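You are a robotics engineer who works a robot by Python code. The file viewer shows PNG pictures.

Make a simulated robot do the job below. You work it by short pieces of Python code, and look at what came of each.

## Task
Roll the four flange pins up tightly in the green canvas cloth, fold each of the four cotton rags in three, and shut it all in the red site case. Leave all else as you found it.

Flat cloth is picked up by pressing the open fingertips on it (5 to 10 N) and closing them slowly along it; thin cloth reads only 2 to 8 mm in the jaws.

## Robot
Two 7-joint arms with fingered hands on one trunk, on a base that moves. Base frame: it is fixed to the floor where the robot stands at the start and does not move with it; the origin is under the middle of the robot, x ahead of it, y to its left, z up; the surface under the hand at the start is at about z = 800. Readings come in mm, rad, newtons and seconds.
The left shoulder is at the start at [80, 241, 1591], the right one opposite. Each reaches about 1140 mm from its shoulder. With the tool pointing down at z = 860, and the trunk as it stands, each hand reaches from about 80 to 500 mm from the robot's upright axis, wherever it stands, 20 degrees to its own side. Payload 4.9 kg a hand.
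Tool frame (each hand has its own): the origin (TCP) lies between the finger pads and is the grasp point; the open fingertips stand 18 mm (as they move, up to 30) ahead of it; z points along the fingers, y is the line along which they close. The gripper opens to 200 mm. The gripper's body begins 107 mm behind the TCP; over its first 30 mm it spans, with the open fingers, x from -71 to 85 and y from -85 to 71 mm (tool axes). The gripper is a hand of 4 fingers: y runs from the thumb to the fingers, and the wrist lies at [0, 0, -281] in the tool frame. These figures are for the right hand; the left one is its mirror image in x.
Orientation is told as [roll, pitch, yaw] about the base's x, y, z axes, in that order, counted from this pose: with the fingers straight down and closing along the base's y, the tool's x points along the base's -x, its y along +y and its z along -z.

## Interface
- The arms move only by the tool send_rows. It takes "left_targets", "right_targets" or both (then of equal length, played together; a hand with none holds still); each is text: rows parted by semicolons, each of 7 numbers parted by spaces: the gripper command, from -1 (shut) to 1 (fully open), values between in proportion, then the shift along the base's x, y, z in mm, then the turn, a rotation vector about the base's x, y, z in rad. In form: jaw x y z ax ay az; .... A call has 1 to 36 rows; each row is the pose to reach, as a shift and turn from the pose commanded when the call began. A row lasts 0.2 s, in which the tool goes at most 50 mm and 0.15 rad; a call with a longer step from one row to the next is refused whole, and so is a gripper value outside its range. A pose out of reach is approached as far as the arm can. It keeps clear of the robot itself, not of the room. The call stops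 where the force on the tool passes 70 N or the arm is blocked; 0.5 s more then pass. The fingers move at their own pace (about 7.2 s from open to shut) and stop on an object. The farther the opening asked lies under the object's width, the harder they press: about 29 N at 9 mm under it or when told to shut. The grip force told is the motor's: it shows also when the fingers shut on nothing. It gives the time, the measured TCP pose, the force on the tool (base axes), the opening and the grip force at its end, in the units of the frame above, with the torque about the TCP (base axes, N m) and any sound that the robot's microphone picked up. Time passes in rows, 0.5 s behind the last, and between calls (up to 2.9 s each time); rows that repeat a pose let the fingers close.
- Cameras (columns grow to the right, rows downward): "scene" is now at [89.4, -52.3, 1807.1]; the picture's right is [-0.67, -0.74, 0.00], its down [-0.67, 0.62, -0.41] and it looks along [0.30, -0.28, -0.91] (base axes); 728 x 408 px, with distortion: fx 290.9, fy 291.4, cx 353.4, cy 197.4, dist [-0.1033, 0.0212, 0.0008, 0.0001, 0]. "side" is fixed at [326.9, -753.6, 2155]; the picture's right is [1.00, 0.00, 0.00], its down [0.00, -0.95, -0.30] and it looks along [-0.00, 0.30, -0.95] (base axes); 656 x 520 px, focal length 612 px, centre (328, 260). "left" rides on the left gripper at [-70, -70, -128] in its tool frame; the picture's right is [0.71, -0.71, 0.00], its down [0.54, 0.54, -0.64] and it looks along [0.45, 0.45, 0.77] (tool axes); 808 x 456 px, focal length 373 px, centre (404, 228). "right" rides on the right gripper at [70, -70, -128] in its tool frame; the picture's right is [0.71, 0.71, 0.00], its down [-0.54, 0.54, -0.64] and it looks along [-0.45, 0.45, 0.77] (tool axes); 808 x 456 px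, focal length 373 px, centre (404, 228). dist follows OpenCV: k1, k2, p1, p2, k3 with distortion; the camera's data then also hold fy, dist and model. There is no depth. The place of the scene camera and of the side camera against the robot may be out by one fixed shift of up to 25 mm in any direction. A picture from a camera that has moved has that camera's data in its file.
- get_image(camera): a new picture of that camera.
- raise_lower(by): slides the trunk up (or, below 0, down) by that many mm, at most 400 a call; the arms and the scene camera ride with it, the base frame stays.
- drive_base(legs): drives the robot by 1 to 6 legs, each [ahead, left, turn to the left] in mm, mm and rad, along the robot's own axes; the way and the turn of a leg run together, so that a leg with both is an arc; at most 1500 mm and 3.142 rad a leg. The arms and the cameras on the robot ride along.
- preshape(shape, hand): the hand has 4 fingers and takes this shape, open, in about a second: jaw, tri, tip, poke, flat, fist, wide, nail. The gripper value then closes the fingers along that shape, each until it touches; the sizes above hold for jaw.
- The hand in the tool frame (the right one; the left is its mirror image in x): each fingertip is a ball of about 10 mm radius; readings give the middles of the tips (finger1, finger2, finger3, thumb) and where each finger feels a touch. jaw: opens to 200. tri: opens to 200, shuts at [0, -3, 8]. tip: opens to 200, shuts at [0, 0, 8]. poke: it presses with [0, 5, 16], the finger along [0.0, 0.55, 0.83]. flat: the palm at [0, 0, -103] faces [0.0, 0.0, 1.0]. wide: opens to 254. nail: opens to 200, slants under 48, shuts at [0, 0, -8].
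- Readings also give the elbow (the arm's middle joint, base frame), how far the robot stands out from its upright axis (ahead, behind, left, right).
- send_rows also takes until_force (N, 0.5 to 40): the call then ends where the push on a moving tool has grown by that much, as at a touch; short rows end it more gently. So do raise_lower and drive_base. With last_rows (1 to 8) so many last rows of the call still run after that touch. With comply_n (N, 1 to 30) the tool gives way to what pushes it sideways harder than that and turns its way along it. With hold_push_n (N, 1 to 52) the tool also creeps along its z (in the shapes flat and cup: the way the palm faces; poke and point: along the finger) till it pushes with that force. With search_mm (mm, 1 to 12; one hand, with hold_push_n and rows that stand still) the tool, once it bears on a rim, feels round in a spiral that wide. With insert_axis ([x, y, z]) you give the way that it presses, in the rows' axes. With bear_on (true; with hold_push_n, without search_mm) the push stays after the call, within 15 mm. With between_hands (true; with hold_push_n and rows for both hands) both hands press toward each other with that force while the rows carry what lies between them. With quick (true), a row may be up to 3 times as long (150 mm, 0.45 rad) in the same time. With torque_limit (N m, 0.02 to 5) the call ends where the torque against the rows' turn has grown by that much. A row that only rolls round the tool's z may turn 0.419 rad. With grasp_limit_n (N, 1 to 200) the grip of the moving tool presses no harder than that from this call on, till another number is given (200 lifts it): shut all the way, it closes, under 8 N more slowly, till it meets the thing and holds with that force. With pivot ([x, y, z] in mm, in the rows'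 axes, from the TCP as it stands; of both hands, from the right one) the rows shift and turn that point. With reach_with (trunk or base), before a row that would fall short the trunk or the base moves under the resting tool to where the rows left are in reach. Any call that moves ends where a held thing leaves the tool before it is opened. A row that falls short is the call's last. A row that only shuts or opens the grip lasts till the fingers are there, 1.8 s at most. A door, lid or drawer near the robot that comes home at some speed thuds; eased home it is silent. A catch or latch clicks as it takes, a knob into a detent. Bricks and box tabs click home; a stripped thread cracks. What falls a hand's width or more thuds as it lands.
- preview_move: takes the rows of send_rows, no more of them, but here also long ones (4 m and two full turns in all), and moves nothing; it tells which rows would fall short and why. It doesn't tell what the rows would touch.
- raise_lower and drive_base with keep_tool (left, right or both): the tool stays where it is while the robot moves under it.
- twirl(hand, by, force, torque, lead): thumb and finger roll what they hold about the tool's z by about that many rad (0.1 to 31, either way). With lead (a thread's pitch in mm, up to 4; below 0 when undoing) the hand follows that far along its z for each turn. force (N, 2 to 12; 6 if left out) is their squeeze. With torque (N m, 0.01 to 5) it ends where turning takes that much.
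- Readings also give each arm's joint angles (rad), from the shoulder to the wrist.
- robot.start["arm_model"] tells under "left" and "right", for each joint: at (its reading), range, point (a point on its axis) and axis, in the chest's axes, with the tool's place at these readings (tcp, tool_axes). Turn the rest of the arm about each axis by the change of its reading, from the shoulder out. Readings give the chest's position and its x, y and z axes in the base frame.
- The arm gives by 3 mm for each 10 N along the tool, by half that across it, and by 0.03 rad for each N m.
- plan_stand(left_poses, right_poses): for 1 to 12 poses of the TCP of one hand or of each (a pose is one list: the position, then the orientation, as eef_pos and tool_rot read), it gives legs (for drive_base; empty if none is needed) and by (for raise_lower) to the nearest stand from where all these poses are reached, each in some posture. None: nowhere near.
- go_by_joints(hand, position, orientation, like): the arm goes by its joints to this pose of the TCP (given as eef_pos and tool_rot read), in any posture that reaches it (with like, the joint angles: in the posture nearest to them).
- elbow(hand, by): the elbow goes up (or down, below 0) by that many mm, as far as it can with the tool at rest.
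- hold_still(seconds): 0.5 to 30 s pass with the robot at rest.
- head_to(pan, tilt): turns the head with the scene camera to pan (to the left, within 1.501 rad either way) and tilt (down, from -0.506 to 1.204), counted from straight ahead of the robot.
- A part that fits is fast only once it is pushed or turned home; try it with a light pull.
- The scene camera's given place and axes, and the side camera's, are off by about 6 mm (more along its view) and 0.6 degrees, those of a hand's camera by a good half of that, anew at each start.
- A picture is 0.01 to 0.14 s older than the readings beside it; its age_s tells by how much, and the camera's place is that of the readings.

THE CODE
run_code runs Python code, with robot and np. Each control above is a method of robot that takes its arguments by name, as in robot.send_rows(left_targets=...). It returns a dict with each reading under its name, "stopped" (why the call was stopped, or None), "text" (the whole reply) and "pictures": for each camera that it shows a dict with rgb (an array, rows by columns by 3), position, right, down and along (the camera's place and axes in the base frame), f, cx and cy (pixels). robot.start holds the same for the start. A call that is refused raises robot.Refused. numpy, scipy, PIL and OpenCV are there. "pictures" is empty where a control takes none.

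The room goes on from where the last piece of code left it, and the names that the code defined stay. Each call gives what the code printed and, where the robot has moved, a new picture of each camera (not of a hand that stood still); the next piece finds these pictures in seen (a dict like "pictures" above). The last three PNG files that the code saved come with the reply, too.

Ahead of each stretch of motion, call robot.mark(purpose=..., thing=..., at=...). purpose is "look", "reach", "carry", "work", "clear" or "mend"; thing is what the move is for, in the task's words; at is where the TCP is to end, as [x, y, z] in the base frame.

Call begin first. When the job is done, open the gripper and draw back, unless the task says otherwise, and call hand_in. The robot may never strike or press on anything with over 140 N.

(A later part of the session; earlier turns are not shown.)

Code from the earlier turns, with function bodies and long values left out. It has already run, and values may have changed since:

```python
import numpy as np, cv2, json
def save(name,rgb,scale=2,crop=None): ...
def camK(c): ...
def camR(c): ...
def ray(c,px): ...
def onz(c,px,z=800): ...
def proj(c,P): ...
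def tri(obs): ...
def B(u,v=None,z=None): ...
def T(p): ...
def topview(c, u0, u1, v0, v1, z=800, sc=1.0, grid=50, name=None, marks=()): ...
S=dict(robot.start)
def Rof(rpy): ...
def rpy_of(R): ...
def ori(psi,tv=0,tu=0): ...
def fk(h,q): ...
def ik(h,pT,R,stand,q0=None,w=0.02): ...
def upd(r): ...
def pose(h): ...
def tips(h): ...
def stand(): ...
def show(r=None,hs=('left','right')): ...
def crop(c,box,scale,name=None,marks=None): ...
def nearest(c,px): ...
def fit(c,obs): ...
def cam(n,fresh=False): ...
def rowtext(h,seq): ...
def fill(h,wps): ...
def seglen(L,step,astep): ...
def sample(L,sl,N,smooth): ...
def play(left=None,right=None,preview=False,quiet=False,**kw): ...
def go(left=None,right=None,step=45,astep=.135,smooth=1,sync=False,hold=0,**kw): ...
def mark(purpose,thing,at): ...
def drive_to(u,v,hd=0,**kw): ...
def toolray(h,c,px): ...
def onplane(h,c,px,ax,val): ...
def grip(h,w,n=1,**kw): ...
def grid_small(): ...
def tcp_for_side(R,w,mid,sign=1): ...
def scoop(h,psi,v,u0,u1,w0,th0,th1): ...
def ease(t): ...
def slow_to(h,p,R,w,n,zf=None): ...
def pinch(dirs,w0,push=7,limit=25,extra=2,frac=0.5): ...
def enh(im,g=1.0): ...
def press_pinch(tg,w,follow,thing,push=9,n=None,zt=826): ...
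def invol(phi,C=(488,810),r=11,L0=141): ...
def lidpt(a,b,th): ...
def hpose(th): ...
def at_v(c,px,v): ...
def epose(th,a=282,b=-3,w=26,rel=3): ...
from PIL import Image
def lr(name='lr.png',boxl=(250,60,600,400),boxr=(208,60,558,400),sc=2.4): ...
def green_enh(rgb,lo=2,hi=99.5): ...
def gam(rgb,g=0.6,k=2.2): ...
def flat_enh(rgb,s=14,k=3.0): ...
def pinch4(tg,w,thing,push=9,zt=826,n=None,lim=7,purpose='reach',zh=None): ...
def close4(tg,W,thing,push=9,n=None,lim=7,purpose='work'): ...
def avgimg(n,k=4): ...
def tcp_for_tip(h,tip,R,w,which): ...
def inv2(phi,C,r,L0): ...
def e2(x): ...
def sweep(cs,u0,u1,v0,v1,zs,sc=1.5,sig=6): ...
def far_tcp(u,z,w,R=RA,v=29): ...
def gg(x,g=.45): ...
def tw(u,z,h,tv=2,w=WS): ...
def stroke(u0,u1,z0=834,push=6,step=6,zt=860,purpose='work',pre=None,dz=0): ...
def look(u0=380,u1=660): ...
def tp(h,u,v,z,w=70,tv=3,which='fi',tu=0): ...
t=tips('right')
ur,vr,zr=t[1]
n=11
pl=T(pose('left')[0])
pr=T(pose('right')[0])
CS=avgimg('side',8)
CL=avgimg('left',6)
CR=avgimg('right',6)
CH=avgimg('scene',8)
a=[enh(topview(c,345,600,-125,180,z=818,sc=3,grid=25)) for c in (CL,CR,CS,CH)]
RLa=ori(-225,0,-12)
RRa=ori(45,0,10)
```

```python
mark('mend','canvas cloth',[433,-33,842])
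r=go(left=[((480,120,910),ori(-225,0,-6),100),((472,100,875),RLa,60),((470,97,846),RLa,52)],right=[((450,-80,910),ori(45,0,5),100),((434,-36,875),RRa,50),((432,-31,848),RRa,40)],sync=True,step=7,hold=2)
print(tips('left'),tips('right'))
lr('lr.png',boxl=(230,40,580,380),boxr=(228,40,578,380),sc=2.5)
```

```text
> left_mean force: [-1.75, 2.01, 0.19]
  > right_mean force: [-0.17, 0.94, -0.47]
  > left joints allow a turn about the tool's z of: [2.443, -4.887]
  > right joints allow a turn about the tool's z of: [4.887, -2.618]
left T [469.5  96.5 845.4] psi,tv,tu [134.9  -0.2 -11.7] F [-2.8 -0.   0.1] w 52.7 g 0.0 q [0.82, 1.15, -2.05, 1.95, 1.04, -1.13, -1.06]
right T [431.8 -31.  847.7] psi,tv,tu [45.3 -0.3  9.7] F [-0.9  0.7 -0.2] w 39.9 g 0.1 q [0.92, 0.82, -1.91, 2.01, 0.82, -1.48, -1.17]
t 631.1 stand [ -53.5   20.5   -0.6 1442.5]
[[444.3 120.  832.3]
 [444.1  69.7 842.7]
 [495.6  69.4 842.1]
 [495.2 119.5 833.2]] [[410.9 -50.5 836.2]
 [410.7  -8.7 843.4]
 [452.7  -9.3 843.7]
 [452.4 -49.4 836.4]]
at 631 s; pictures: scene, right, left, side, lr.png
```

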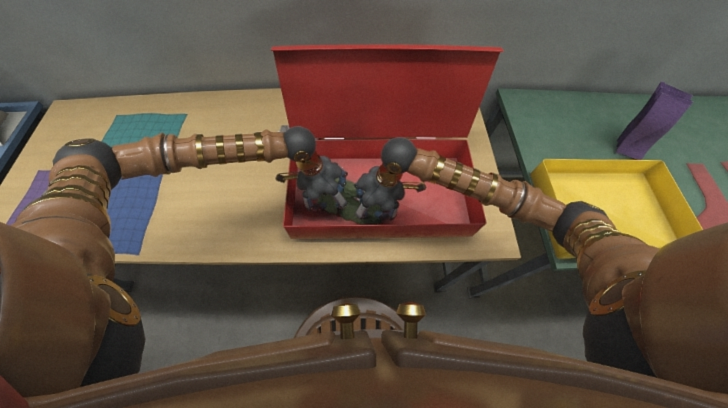

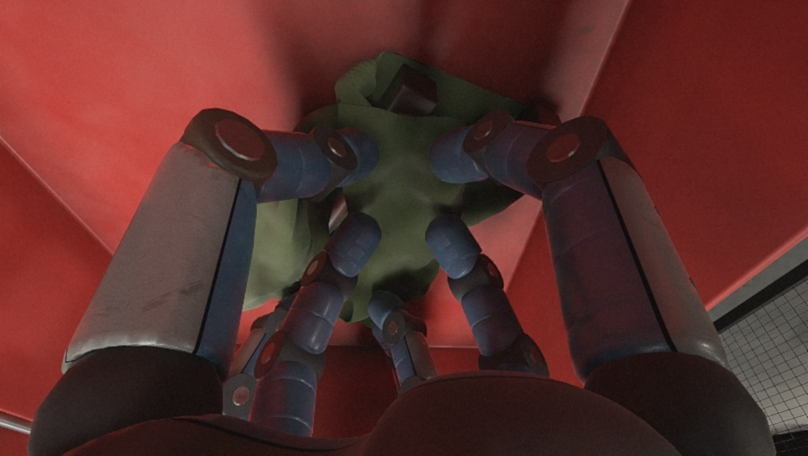

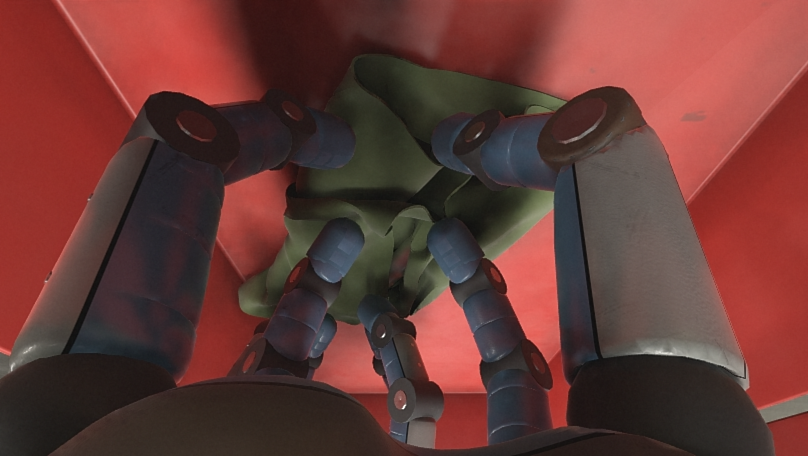

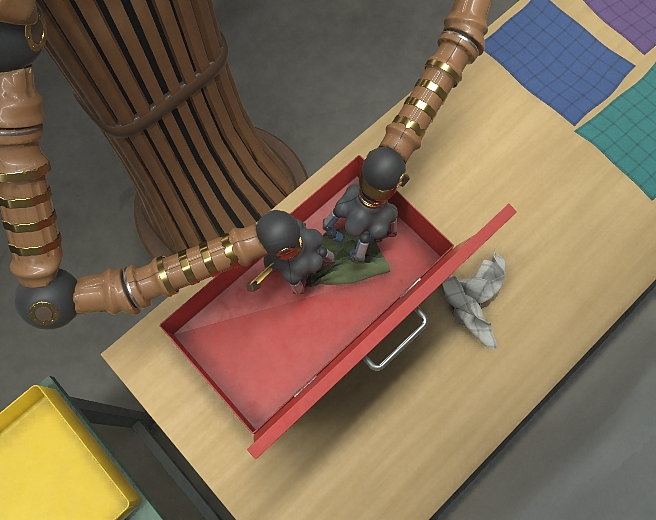

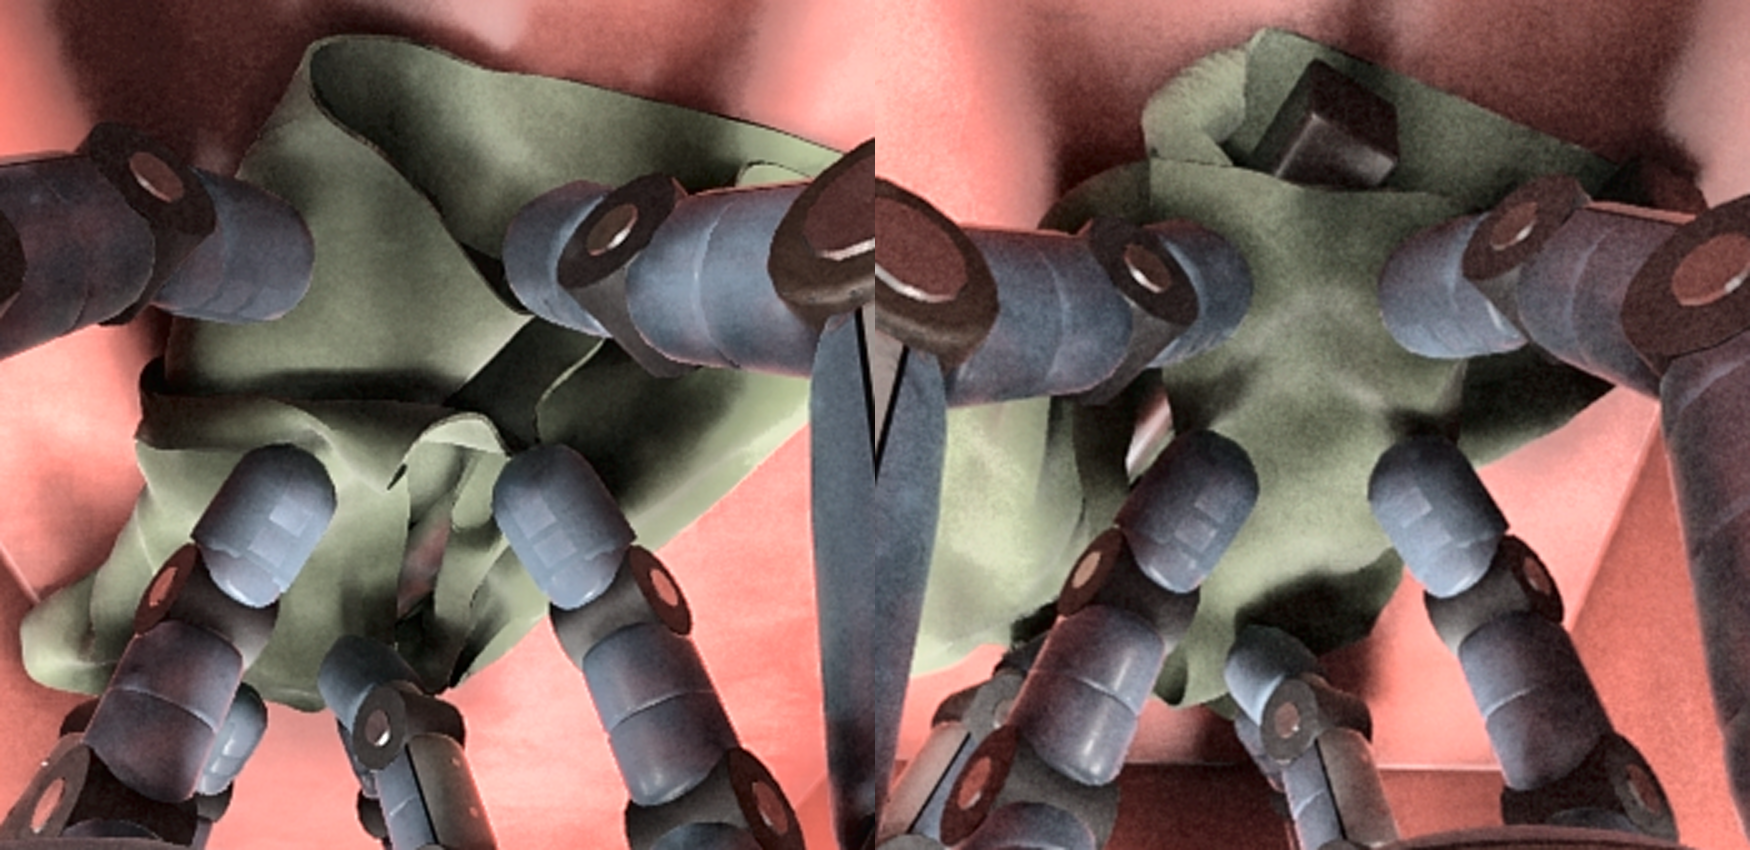

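```python
mark('mend','canvas cloth',[432,-31,838])
RRb=ori(45,0,7)
r=play(left=[(np.array([470,96,z]),RLa,52) for z in (842,839,838,838)],right=[(np.array([432,-32,z]),RRb,40) for z in (844,841,840,840)],hold_push_n=4,quiet=True)
print(tips('left')[:,2],tips('right')[:,2],T(S['left_force']),T(S['right_force']))
pl=T(pose('left')[0]);pr=T(pose('right')[0])
r=play(left=[(pl+[0,-4*min(1,i/8),0],RLa,0) for i in range(13)],right=[(pr,RRb,0)]*13,grasp_limit_n=14)
print(S['left_fingertips'],S['right_fingertips'])
lr('lr.png',boxl=(230,40,580,380),boxr=(228,40,578,380),sc=2.5)
```

```text
[820.  830.9 829.8 820.4] [834.2 837.4 836.7 832.2] [-2.2 -0.9  1. ] [ 0.1  0.2 -0.7]
  > left_mean force: [-0.81, 1.46, 7.22]
  > left_touch: [-, -, -, [-1.2, -15.7, 14.0]]
  > right_mean force: [0.73, 0.12, -0.11]
  > left joints allow a turn about the tool's z of: [2.443, -4.887]
  > right joints allow a turn about the tool's z of: [6.109, -2.618]
left T [471.5  90.7 838. ] psi,tv,tu [134.8  -0.2 -12.1] F [-1.9  0.2 11.9] w 21.4 g 14.6 q [0.81, 1.14, -2.05, 1.93, 1.03, -1.12, -1.07]
right T [431.8 -31.6 838.7] psi,tv,tu [45.   0.3  7.2] F [ 0.5  0.7 -0.5] w 23.9 g 14.0 q [0.88, 0.82, -1.91, 1.98, 0.81, -1.51, -1.15]
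t 635.7 stand [ -53.5   20.5   -0.6 1442.7]
[[-7.2, -0.9, 5.4], [1.3, 17.0, 5.5], [12.0, -0.6, 3.9], [-0.5, -18.1, 4.3]] [[10.5, 0.9, 3.2], [0.3, 11.4, 1.7], [-9.1, -1.6, 1.0], [-0.2, -14.7, 4.0]]
at 637 s; pictures: scene, right, left, side, lr.png
```

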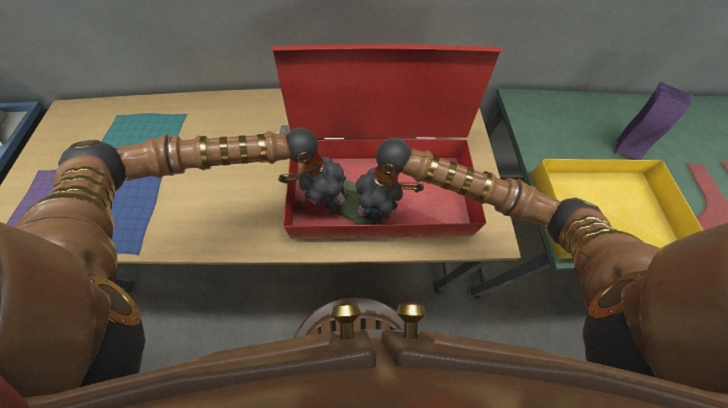

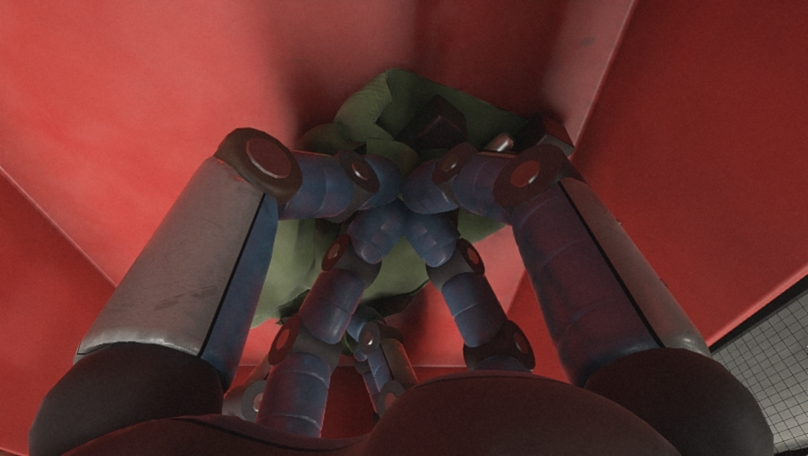

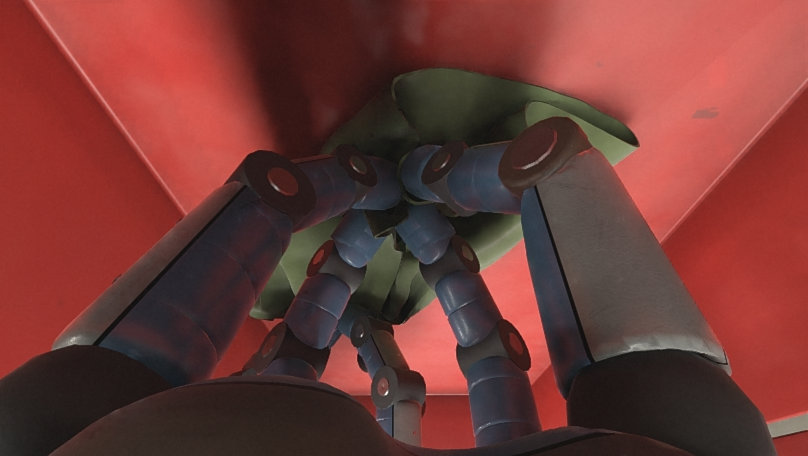

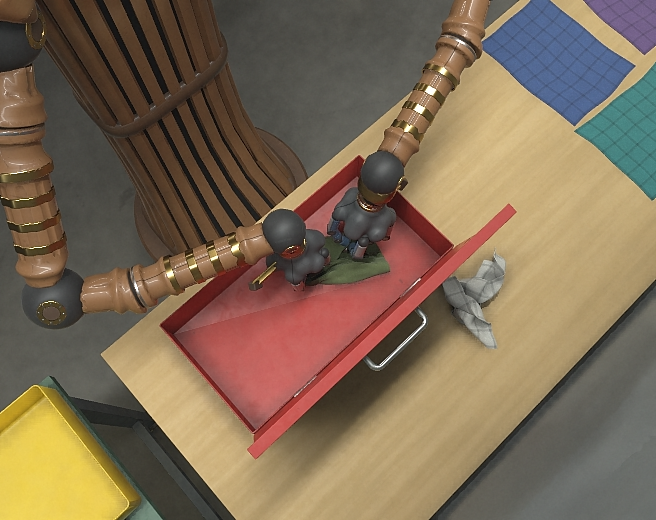

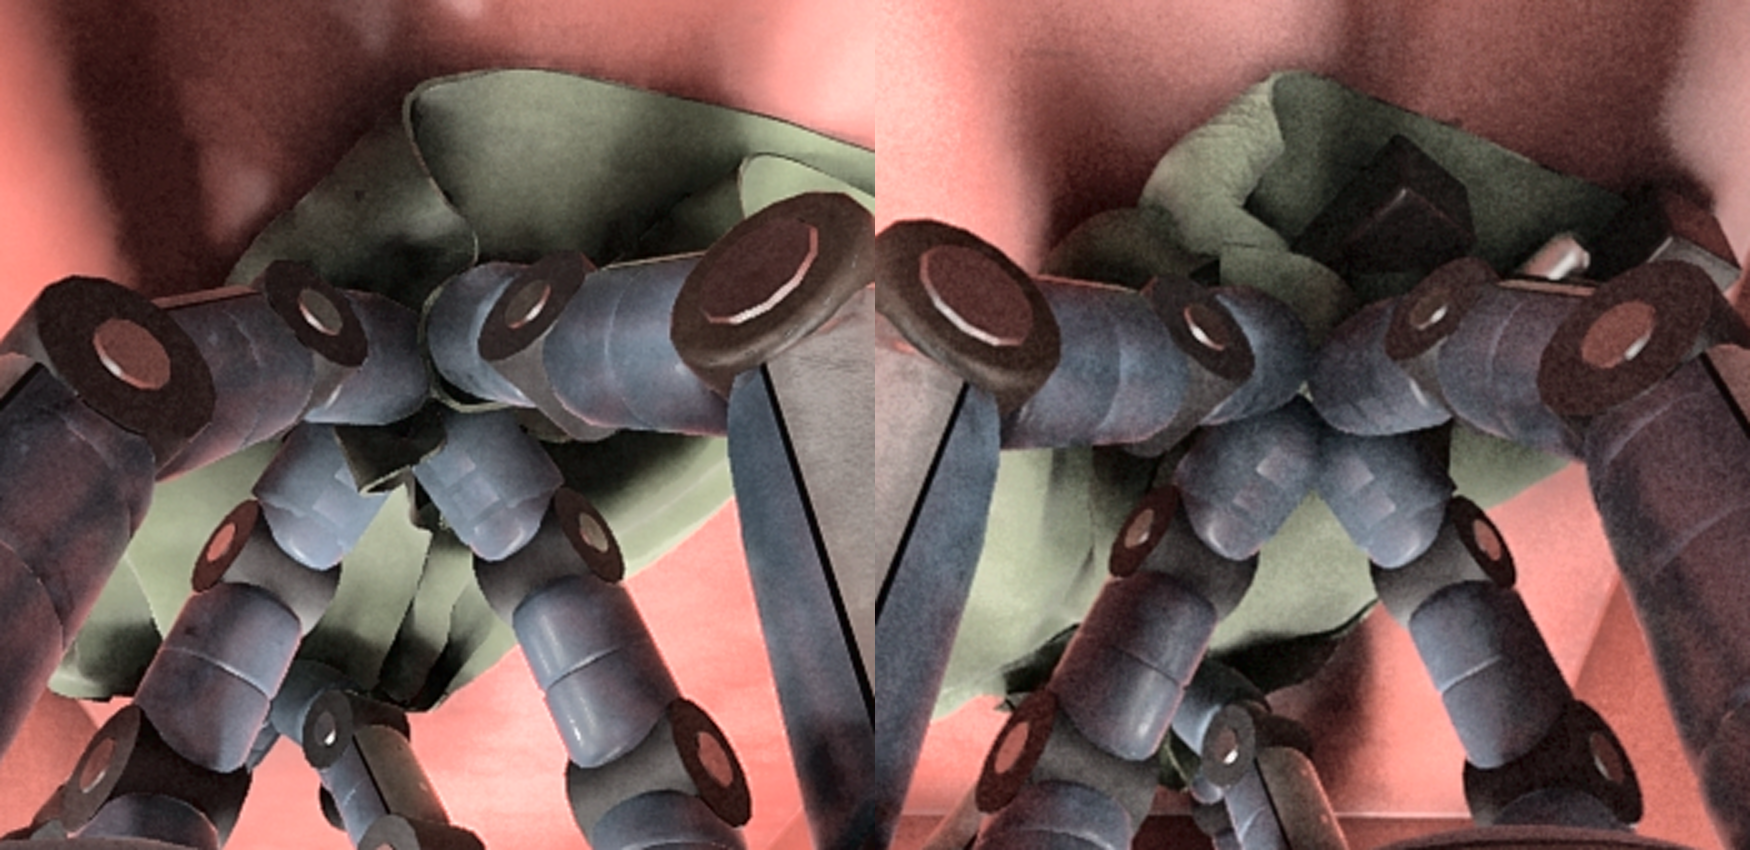

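```python
mark('mend','canvas cloth',[432,-50,885])
pl=T(pose('left')[0]);pr=T(pose('right')[0])
r=go(left=[(pl+[-3,8,20],RLa,0),(pl+[-10,22,50],ori(-225,0,-6),0)],right=[(pr+[0,-5,20],RRb,0),(pr+[0,-18,50],ori(45,0,4),0)],sync=True,step=9,hold=2)
lr('lr.png',boxl=(230,60,580,420),boxr=(228,60,578,420),sc=2.5)
```

```text
> left_mean force: [-7.86, -3.76, -0.29]
  > right_mean force: [6.52, 5.8, -2.72]
  > left joints allow a turn about the tool's z of: [2.443, -4.712]
  > right joints allow a turn about the tool's z of: [4.538, -2.618]
left T [458.8 110.6 883.8] psi,tv,tu [134.8   0.   -6.2] F [-2.4 -8.3 -0.4] w 16.4 g 13.7 q [0.8, 1.22, -2.02, 2.04, 1.06, -1.26, -0.98]
right T [431.9 -46.8 888.6] psi,tv,tu [45.2 -0.4  4.2] F [ 0.2  8.5 -3. ] w 20.2 g 14.0 q [0.86, 0.87, -1.85, 2.08, 0.85, -1.63, -1.1]
t 639.7 stand [ -53.4   20.4   -0.6 1442.5]
at 640 s; pictures: scene, right, left, side, lr.png
```

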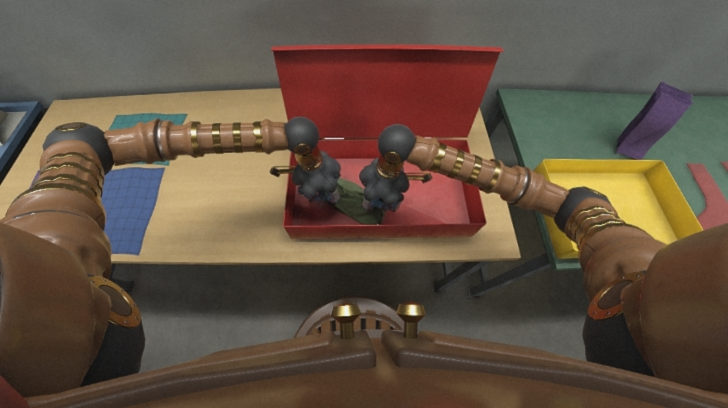

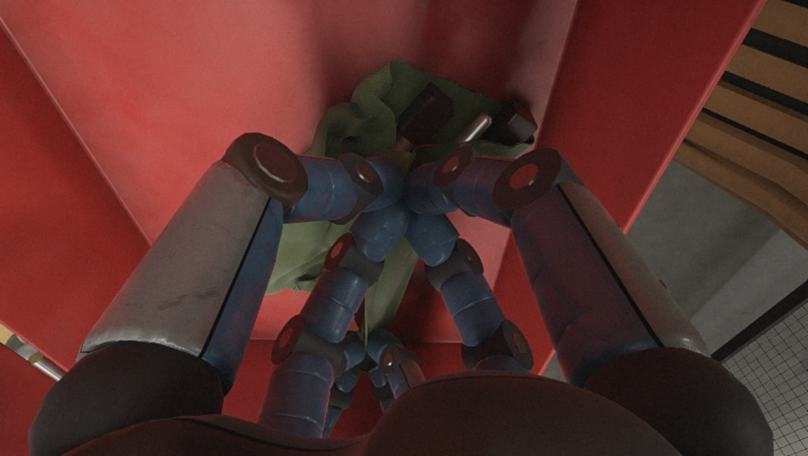

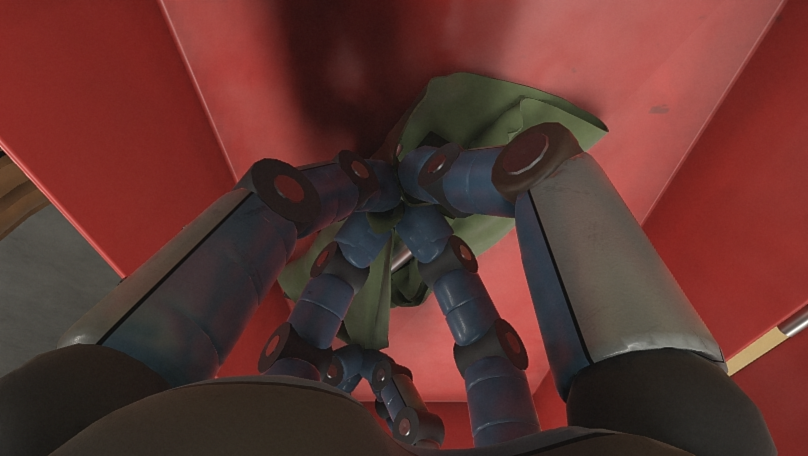

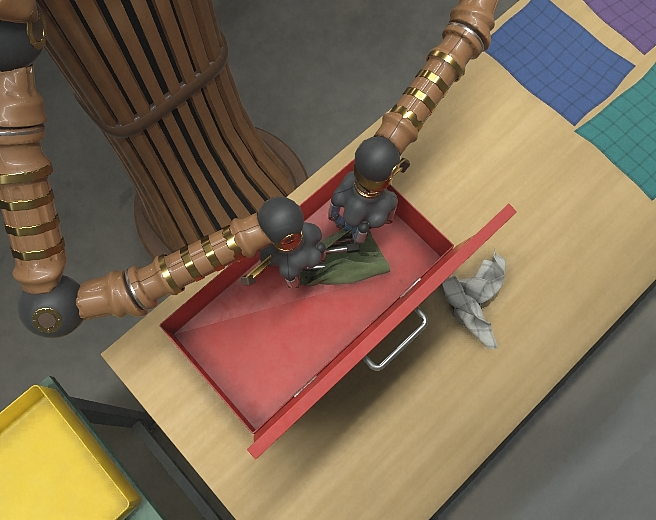

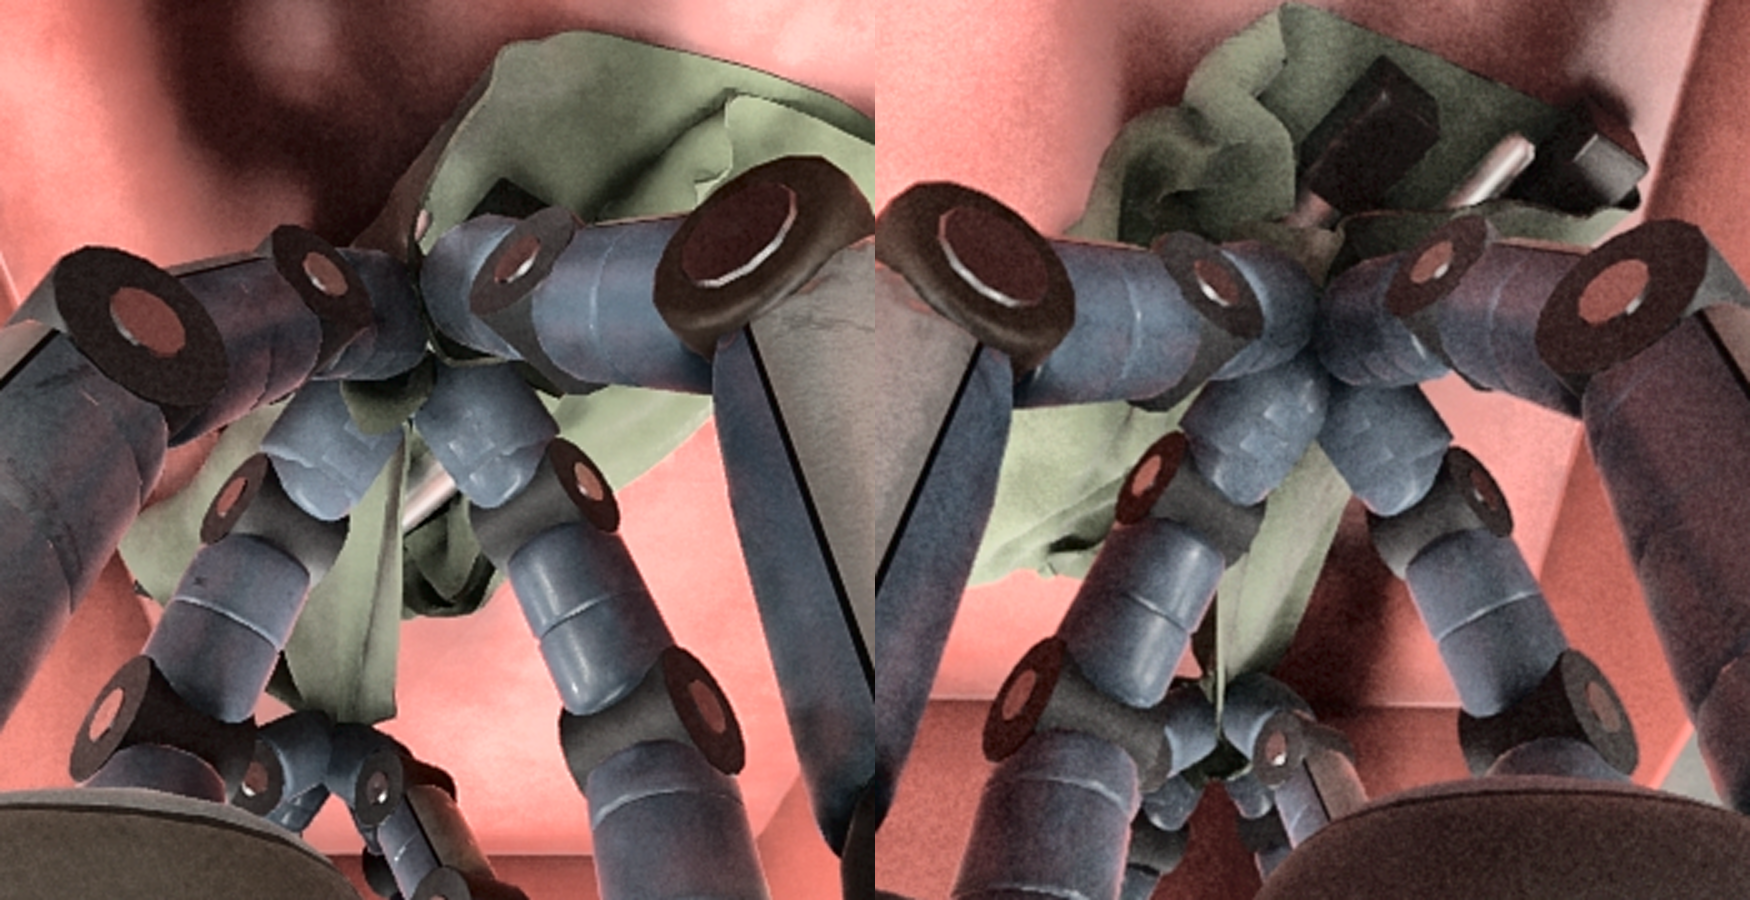

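```python
mark('mend','canvas cloth',[462,-70,975])
RLv=ori(-225,0,-5);RRv=ori(45,0,5)
r=go(left=[((460,106,895),RLv,0),((460,98,935),RLv,0),((458,86,975),RLv,0)],right=[((440,-48,900),RRv,0),((455,-57,940),RRv,0),((462,-69,975),RRv,0)],sync=True,step=9,hold=2)
CS=avgimg('side',6);CL=avgimg('left',4);CR=avgimg('right',4)
Image.fromarray(np.hstack([enh(topview(c,345,640,-150,180,z=812,sc=1.9,grid=50)) for c in (CL,CR,CS)])).save('tv.png')
```

```text
> left_mean force: [-3.23, -2.78, -2.97]
  > right_mean force: [3.61, 3.23, -3.33]
  > left joints allow a turn about the tool's z of: [2.269, -4.189]
  > right joints allow a turn about the tool's z of: [4.363, -2.094]
left T [459.8  87.7 973.6] psi,tv,tu [135.1   0.2  -4.9] F [-0.  -4.2 -3.1] w 16.2 g 13.8 q [0.73, 1.31, -1.87, 2.13, 1.19, -1.39, -0.89]
right T [461.9 -70.7 974.4] psi,tv,tu [44.9  0.2  4.6] F [-0.   4.8 -3.4] w 19.5 g 14.0 q [0.84, 0.96, -1.67, 2.14, 1.02, -1.74, -1.1]
t 643.2 stand [ -53.5   20.5   -0.6 1441.3]
at 644 s; pictures: scene, right, left, side, tv.png
```

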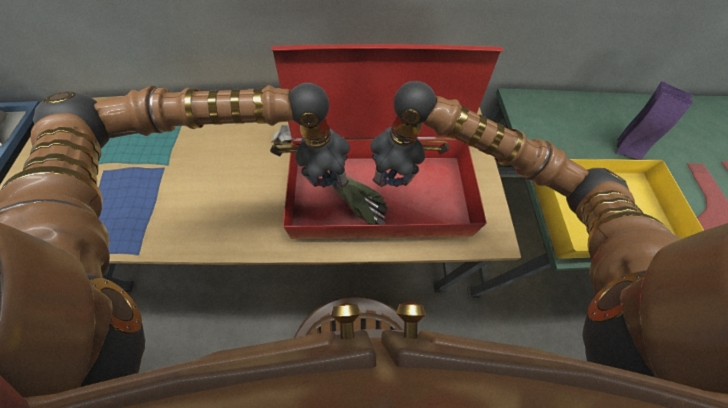

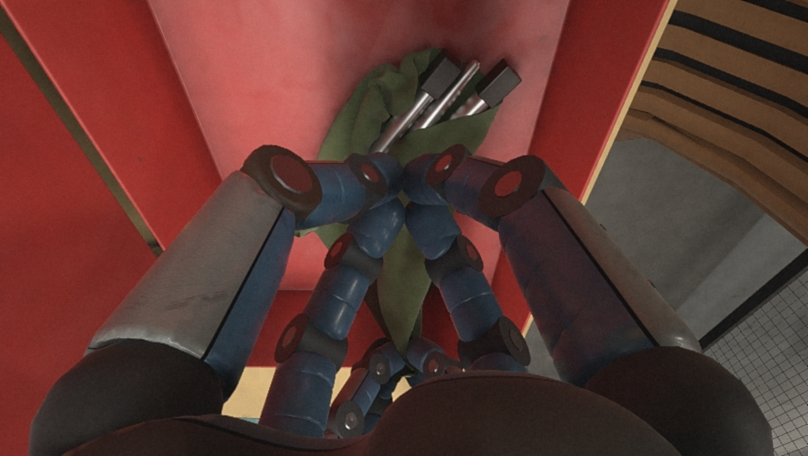

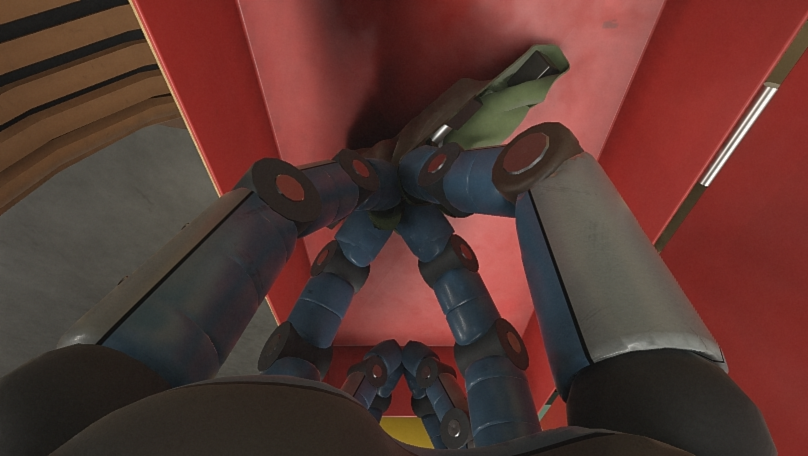

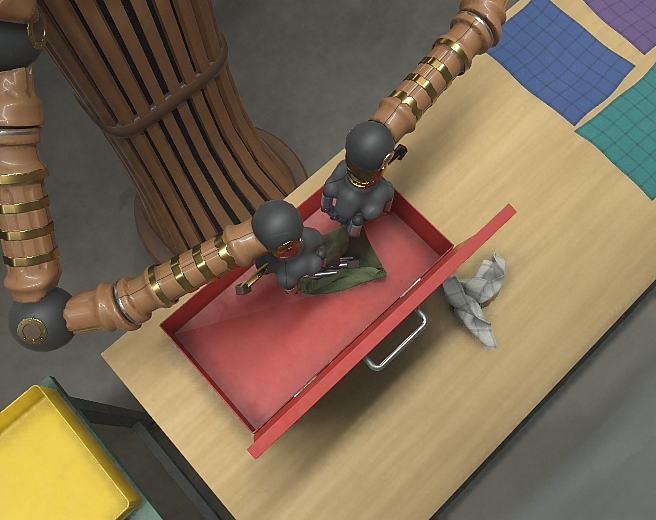

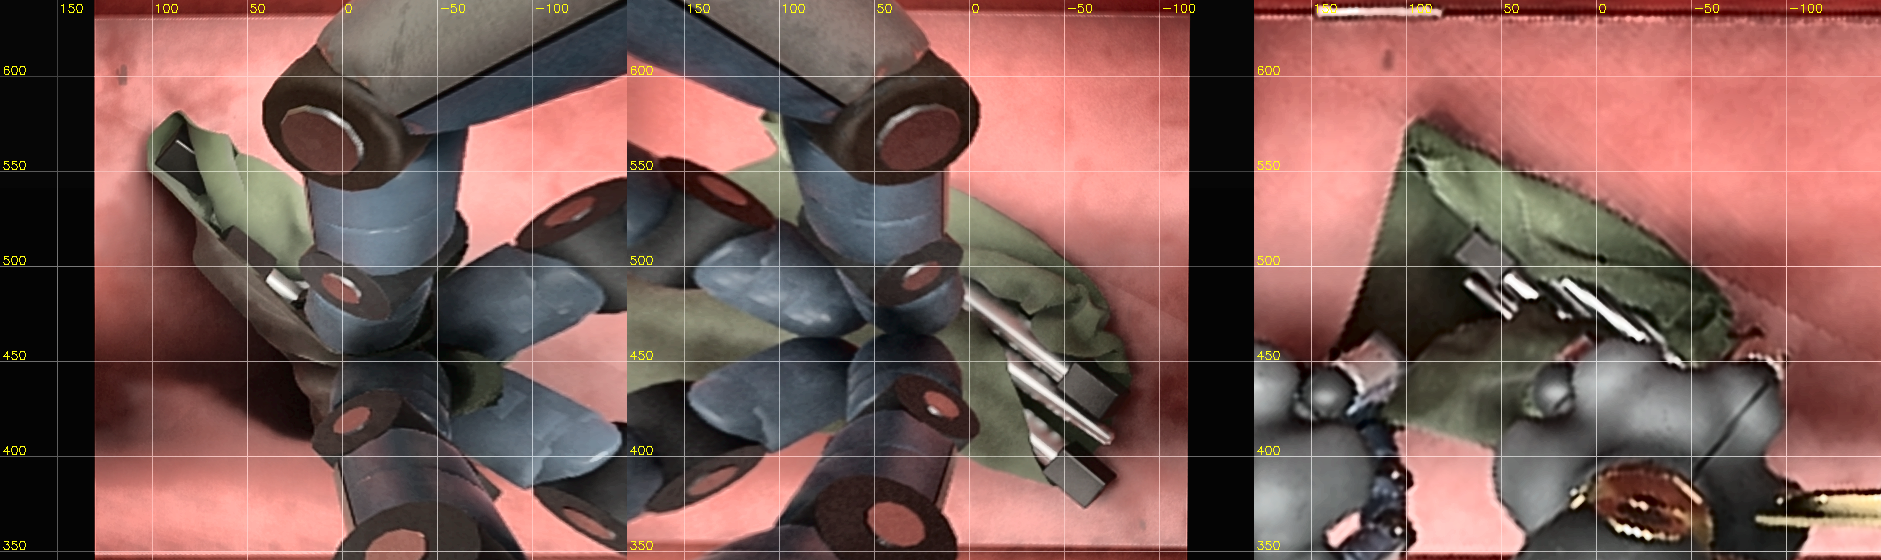

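```python
mark('mend','canvas cloth',[420,20,1075])
r=go(left=[((440,55,1015),ori(-225,0,-2),0),((420,20,1075),ori(-225,0,0),0)],right=[((465,-150,990),ori(55,0,3),60),((470,-230,1010),ori(70,0,0),110)],sync=True,step=13,hold=2)
CS=avgimg('side',6);CH=avgimg('scene',6);CR=avgimg('right',4)
Image.fromarray(np.hstack([enh(topview(c,345,640,-150,180,z=812,sc=1.9,grid=50)) for c in (CH,CR,CS)])).save('tv.png')
```

```text
> left_mean force: [0.07, -0.56, -5.62]
  > right_mean force: [0.16, 0.57, -2.11]
  > left joints allow a turn about the tool's z of: [2.269, -3.665]
  > right joints allow a turn about the tool's z of: [4.887, -1.396]
left T [ 420.3   19.7 1076.2] psi,tv,tu [135.2  -0.1   0.3] F [ 0.5 -0.3 -5.6] w 16.0 g 14.0 q [0.5, 1.4, -1.68, 2.21, 1.36, -1.58, -0.63]
right T [ 470.6 -231.1 1010. ] psi,tv,tu [69.6  0.2  0.2] F [-0.   1.1 -1.8] w 109.2 g 0.1 q [1.12, 1.16, -1.72, 2.2, 1.15, -1.7, -1.72]
t 648.3 stand [ -53.5   20.5   -0.6 1442. ]
at 653 s; pictures: scene, right, left, side, tv.png
```

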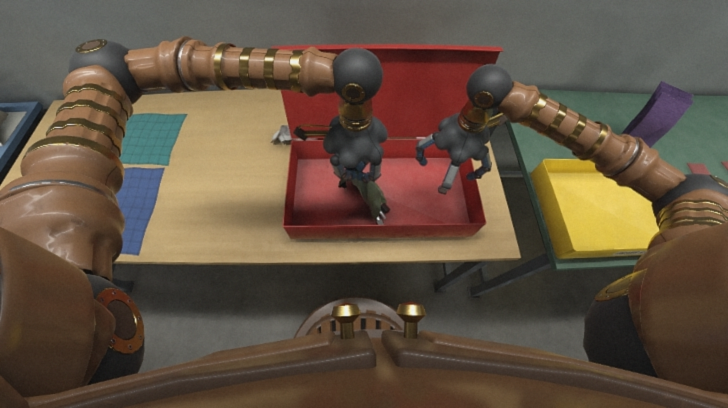

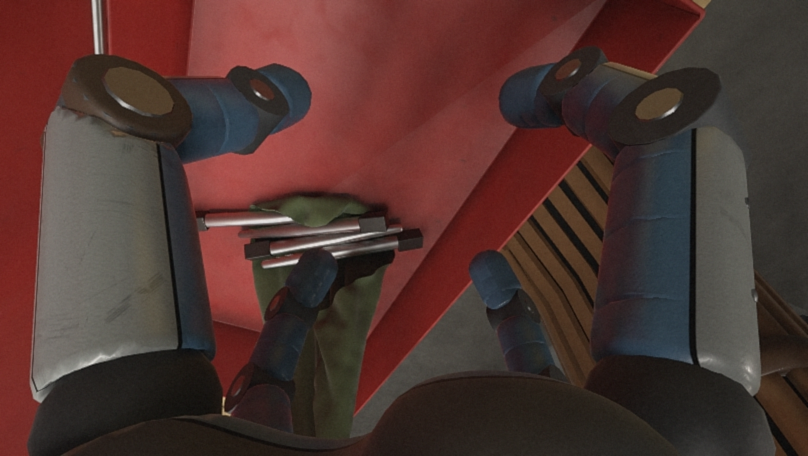

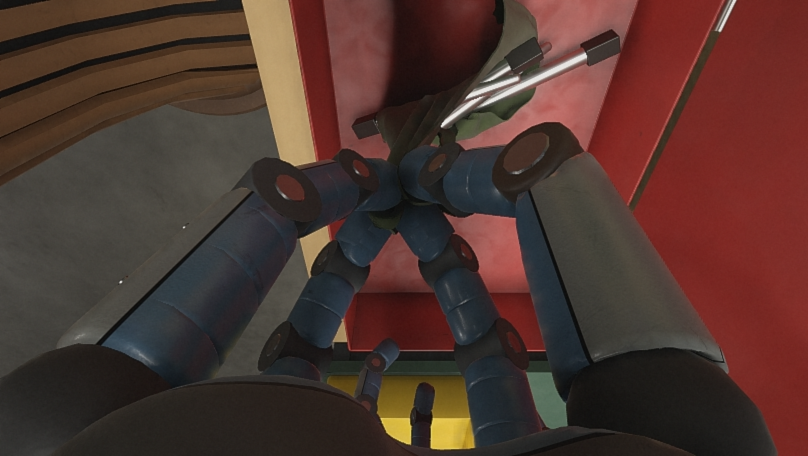

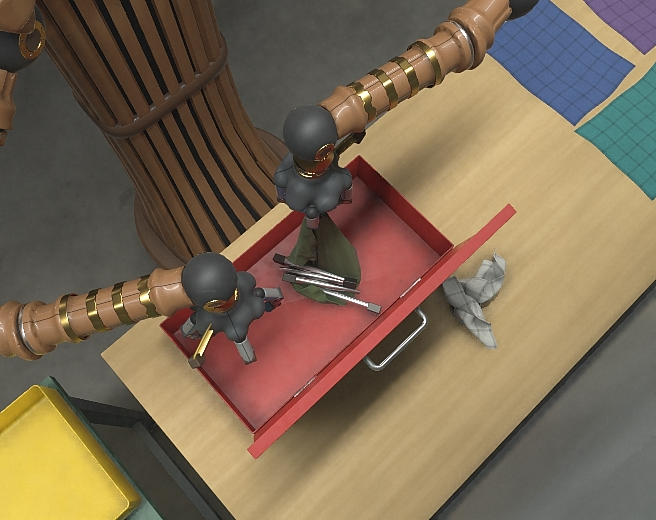

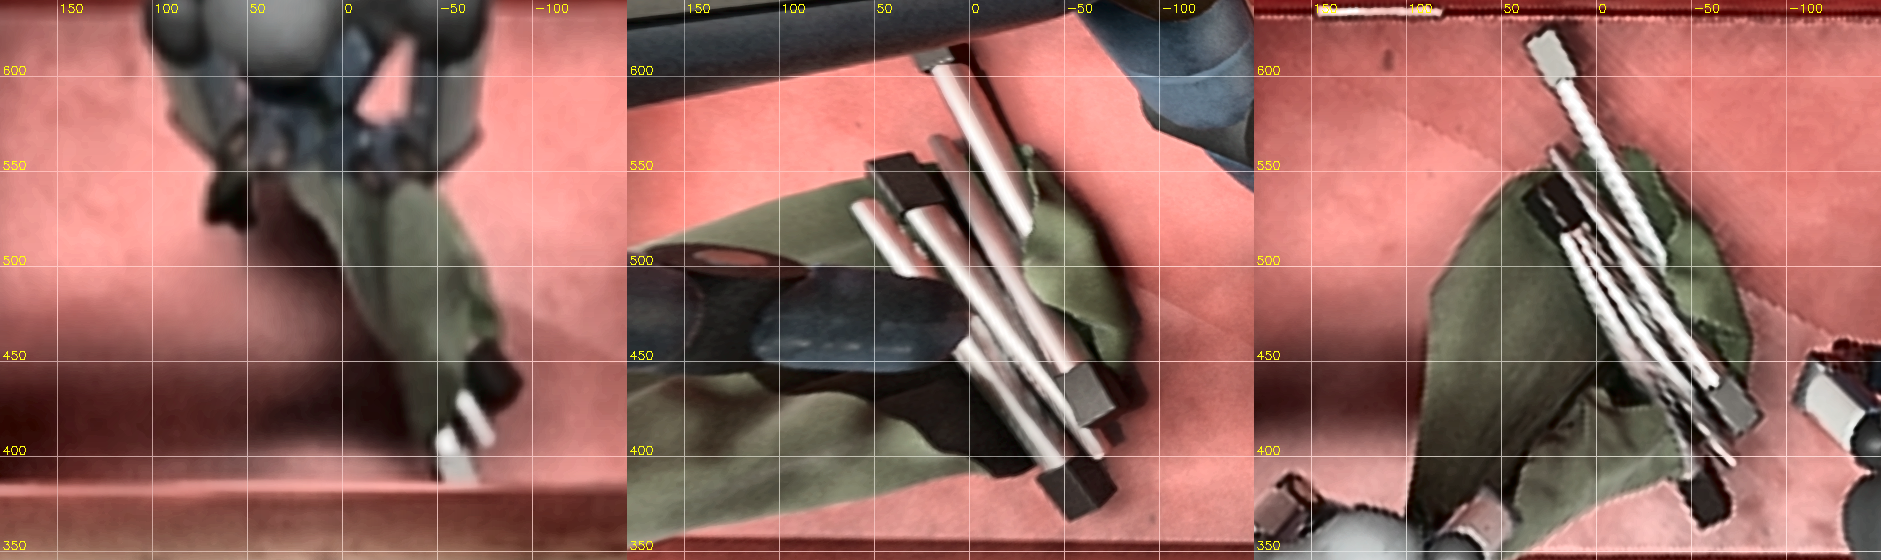

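```python
mark('mend','canvas cloth',[430,150,1240])
r=go(left=[((415,50,1130),ori(-225,0,0),0),((420,100,1190),ori(-222,0,0),0),((430,150,1245),ori(-215,0,0),0)],step=14,hold=3)
CS=avgimg('side',6);CH=avgimg('scene',6);CR=avgimg('right',4)
Image.fromarray(np.hstack([enh(topview(c,345,640,-150,180,z=812,sc=1.9,grid=50)) for c in (CH,CR,CS)])).save('tv.png')
Image.fromarray(CR['rgb']).save('r.png')
```

```text
> left_mean force: [-0.97, 1.22, -0.11]
  > right_mean force: [1.42, 0.16, -2.02]
  > left joints allow a turn about the tool's z of: [2.269, -3.665]
left T [ 430.3  151.  1244.8] psi,tv,tu [144.9   0.1   0.4] F [-1.6  0.1 -0.2] w 15.8 g 5.7 q [0.81, 1.58, -1.35, 2.32, 1.73, -1.73, -0.66]
t 657.2 stand [ -53.5   20.5   -0.6 1443.3]
at 661 s; pictures: scene, left, side, tv.png, r.png
```

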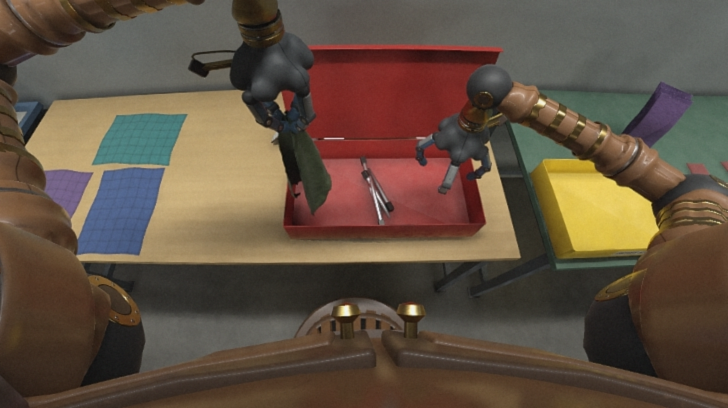

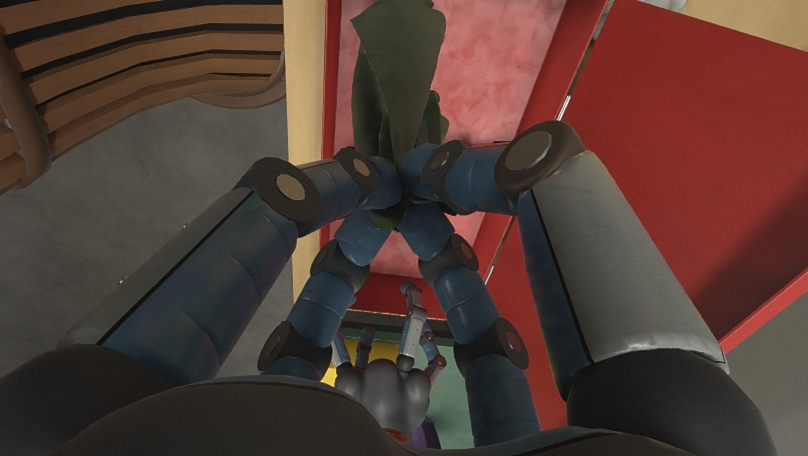

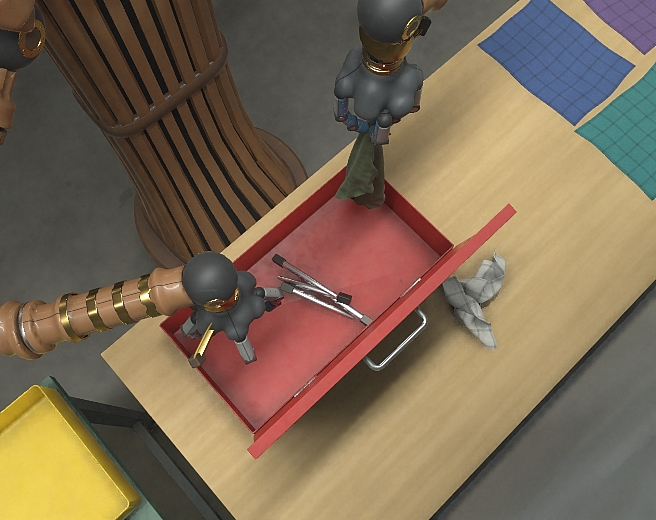

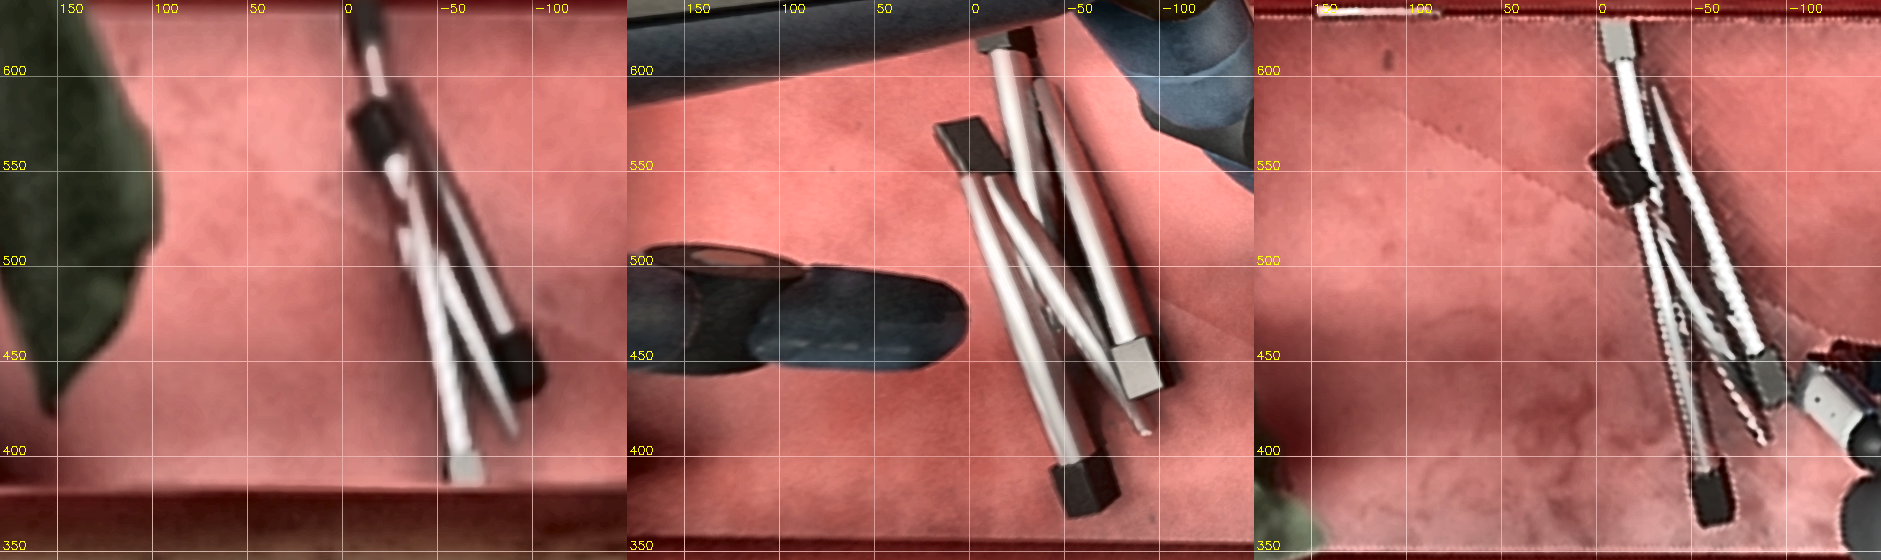

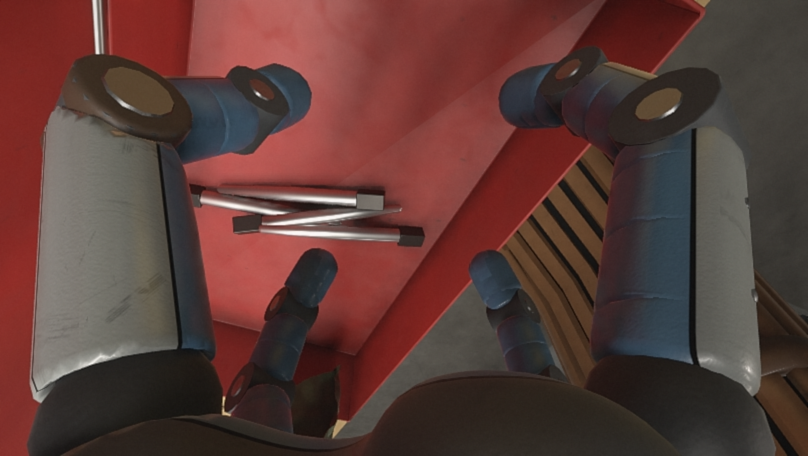

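```python
CS=avgimg('side',8);CH=avgimg('scene',8);CL=avgimg('left',5)
a=cv2.resize(gg(CH['rgb'][100:230,245:365],.7),None,fx=6,fy=6,interpolation=cv2.INTER_CUBIC)
b=cv2.resize(gg(CS['rgb'][110:240,305:425],.7),None,fx=6,fy=6,interpolation=cv2.INTER_CUBIC)
c=cv2.resize(gg(CL['rgb'][0:260,320:480],.6),None,fx=3,fy=3,interpolation=cv2.INTER_CUBIC)
Image.fromarray(np.hstack([a,b,c])).save('tv.png')
print(T(CH['position']),T(CS['position']),T(CL['position']))
```

```text
[  50.8   24.8 1665.4] [ 768.6 -269.  2162.5] [ 413.   246.2 1373.7]
at 661 s; pictures: tv.png
```

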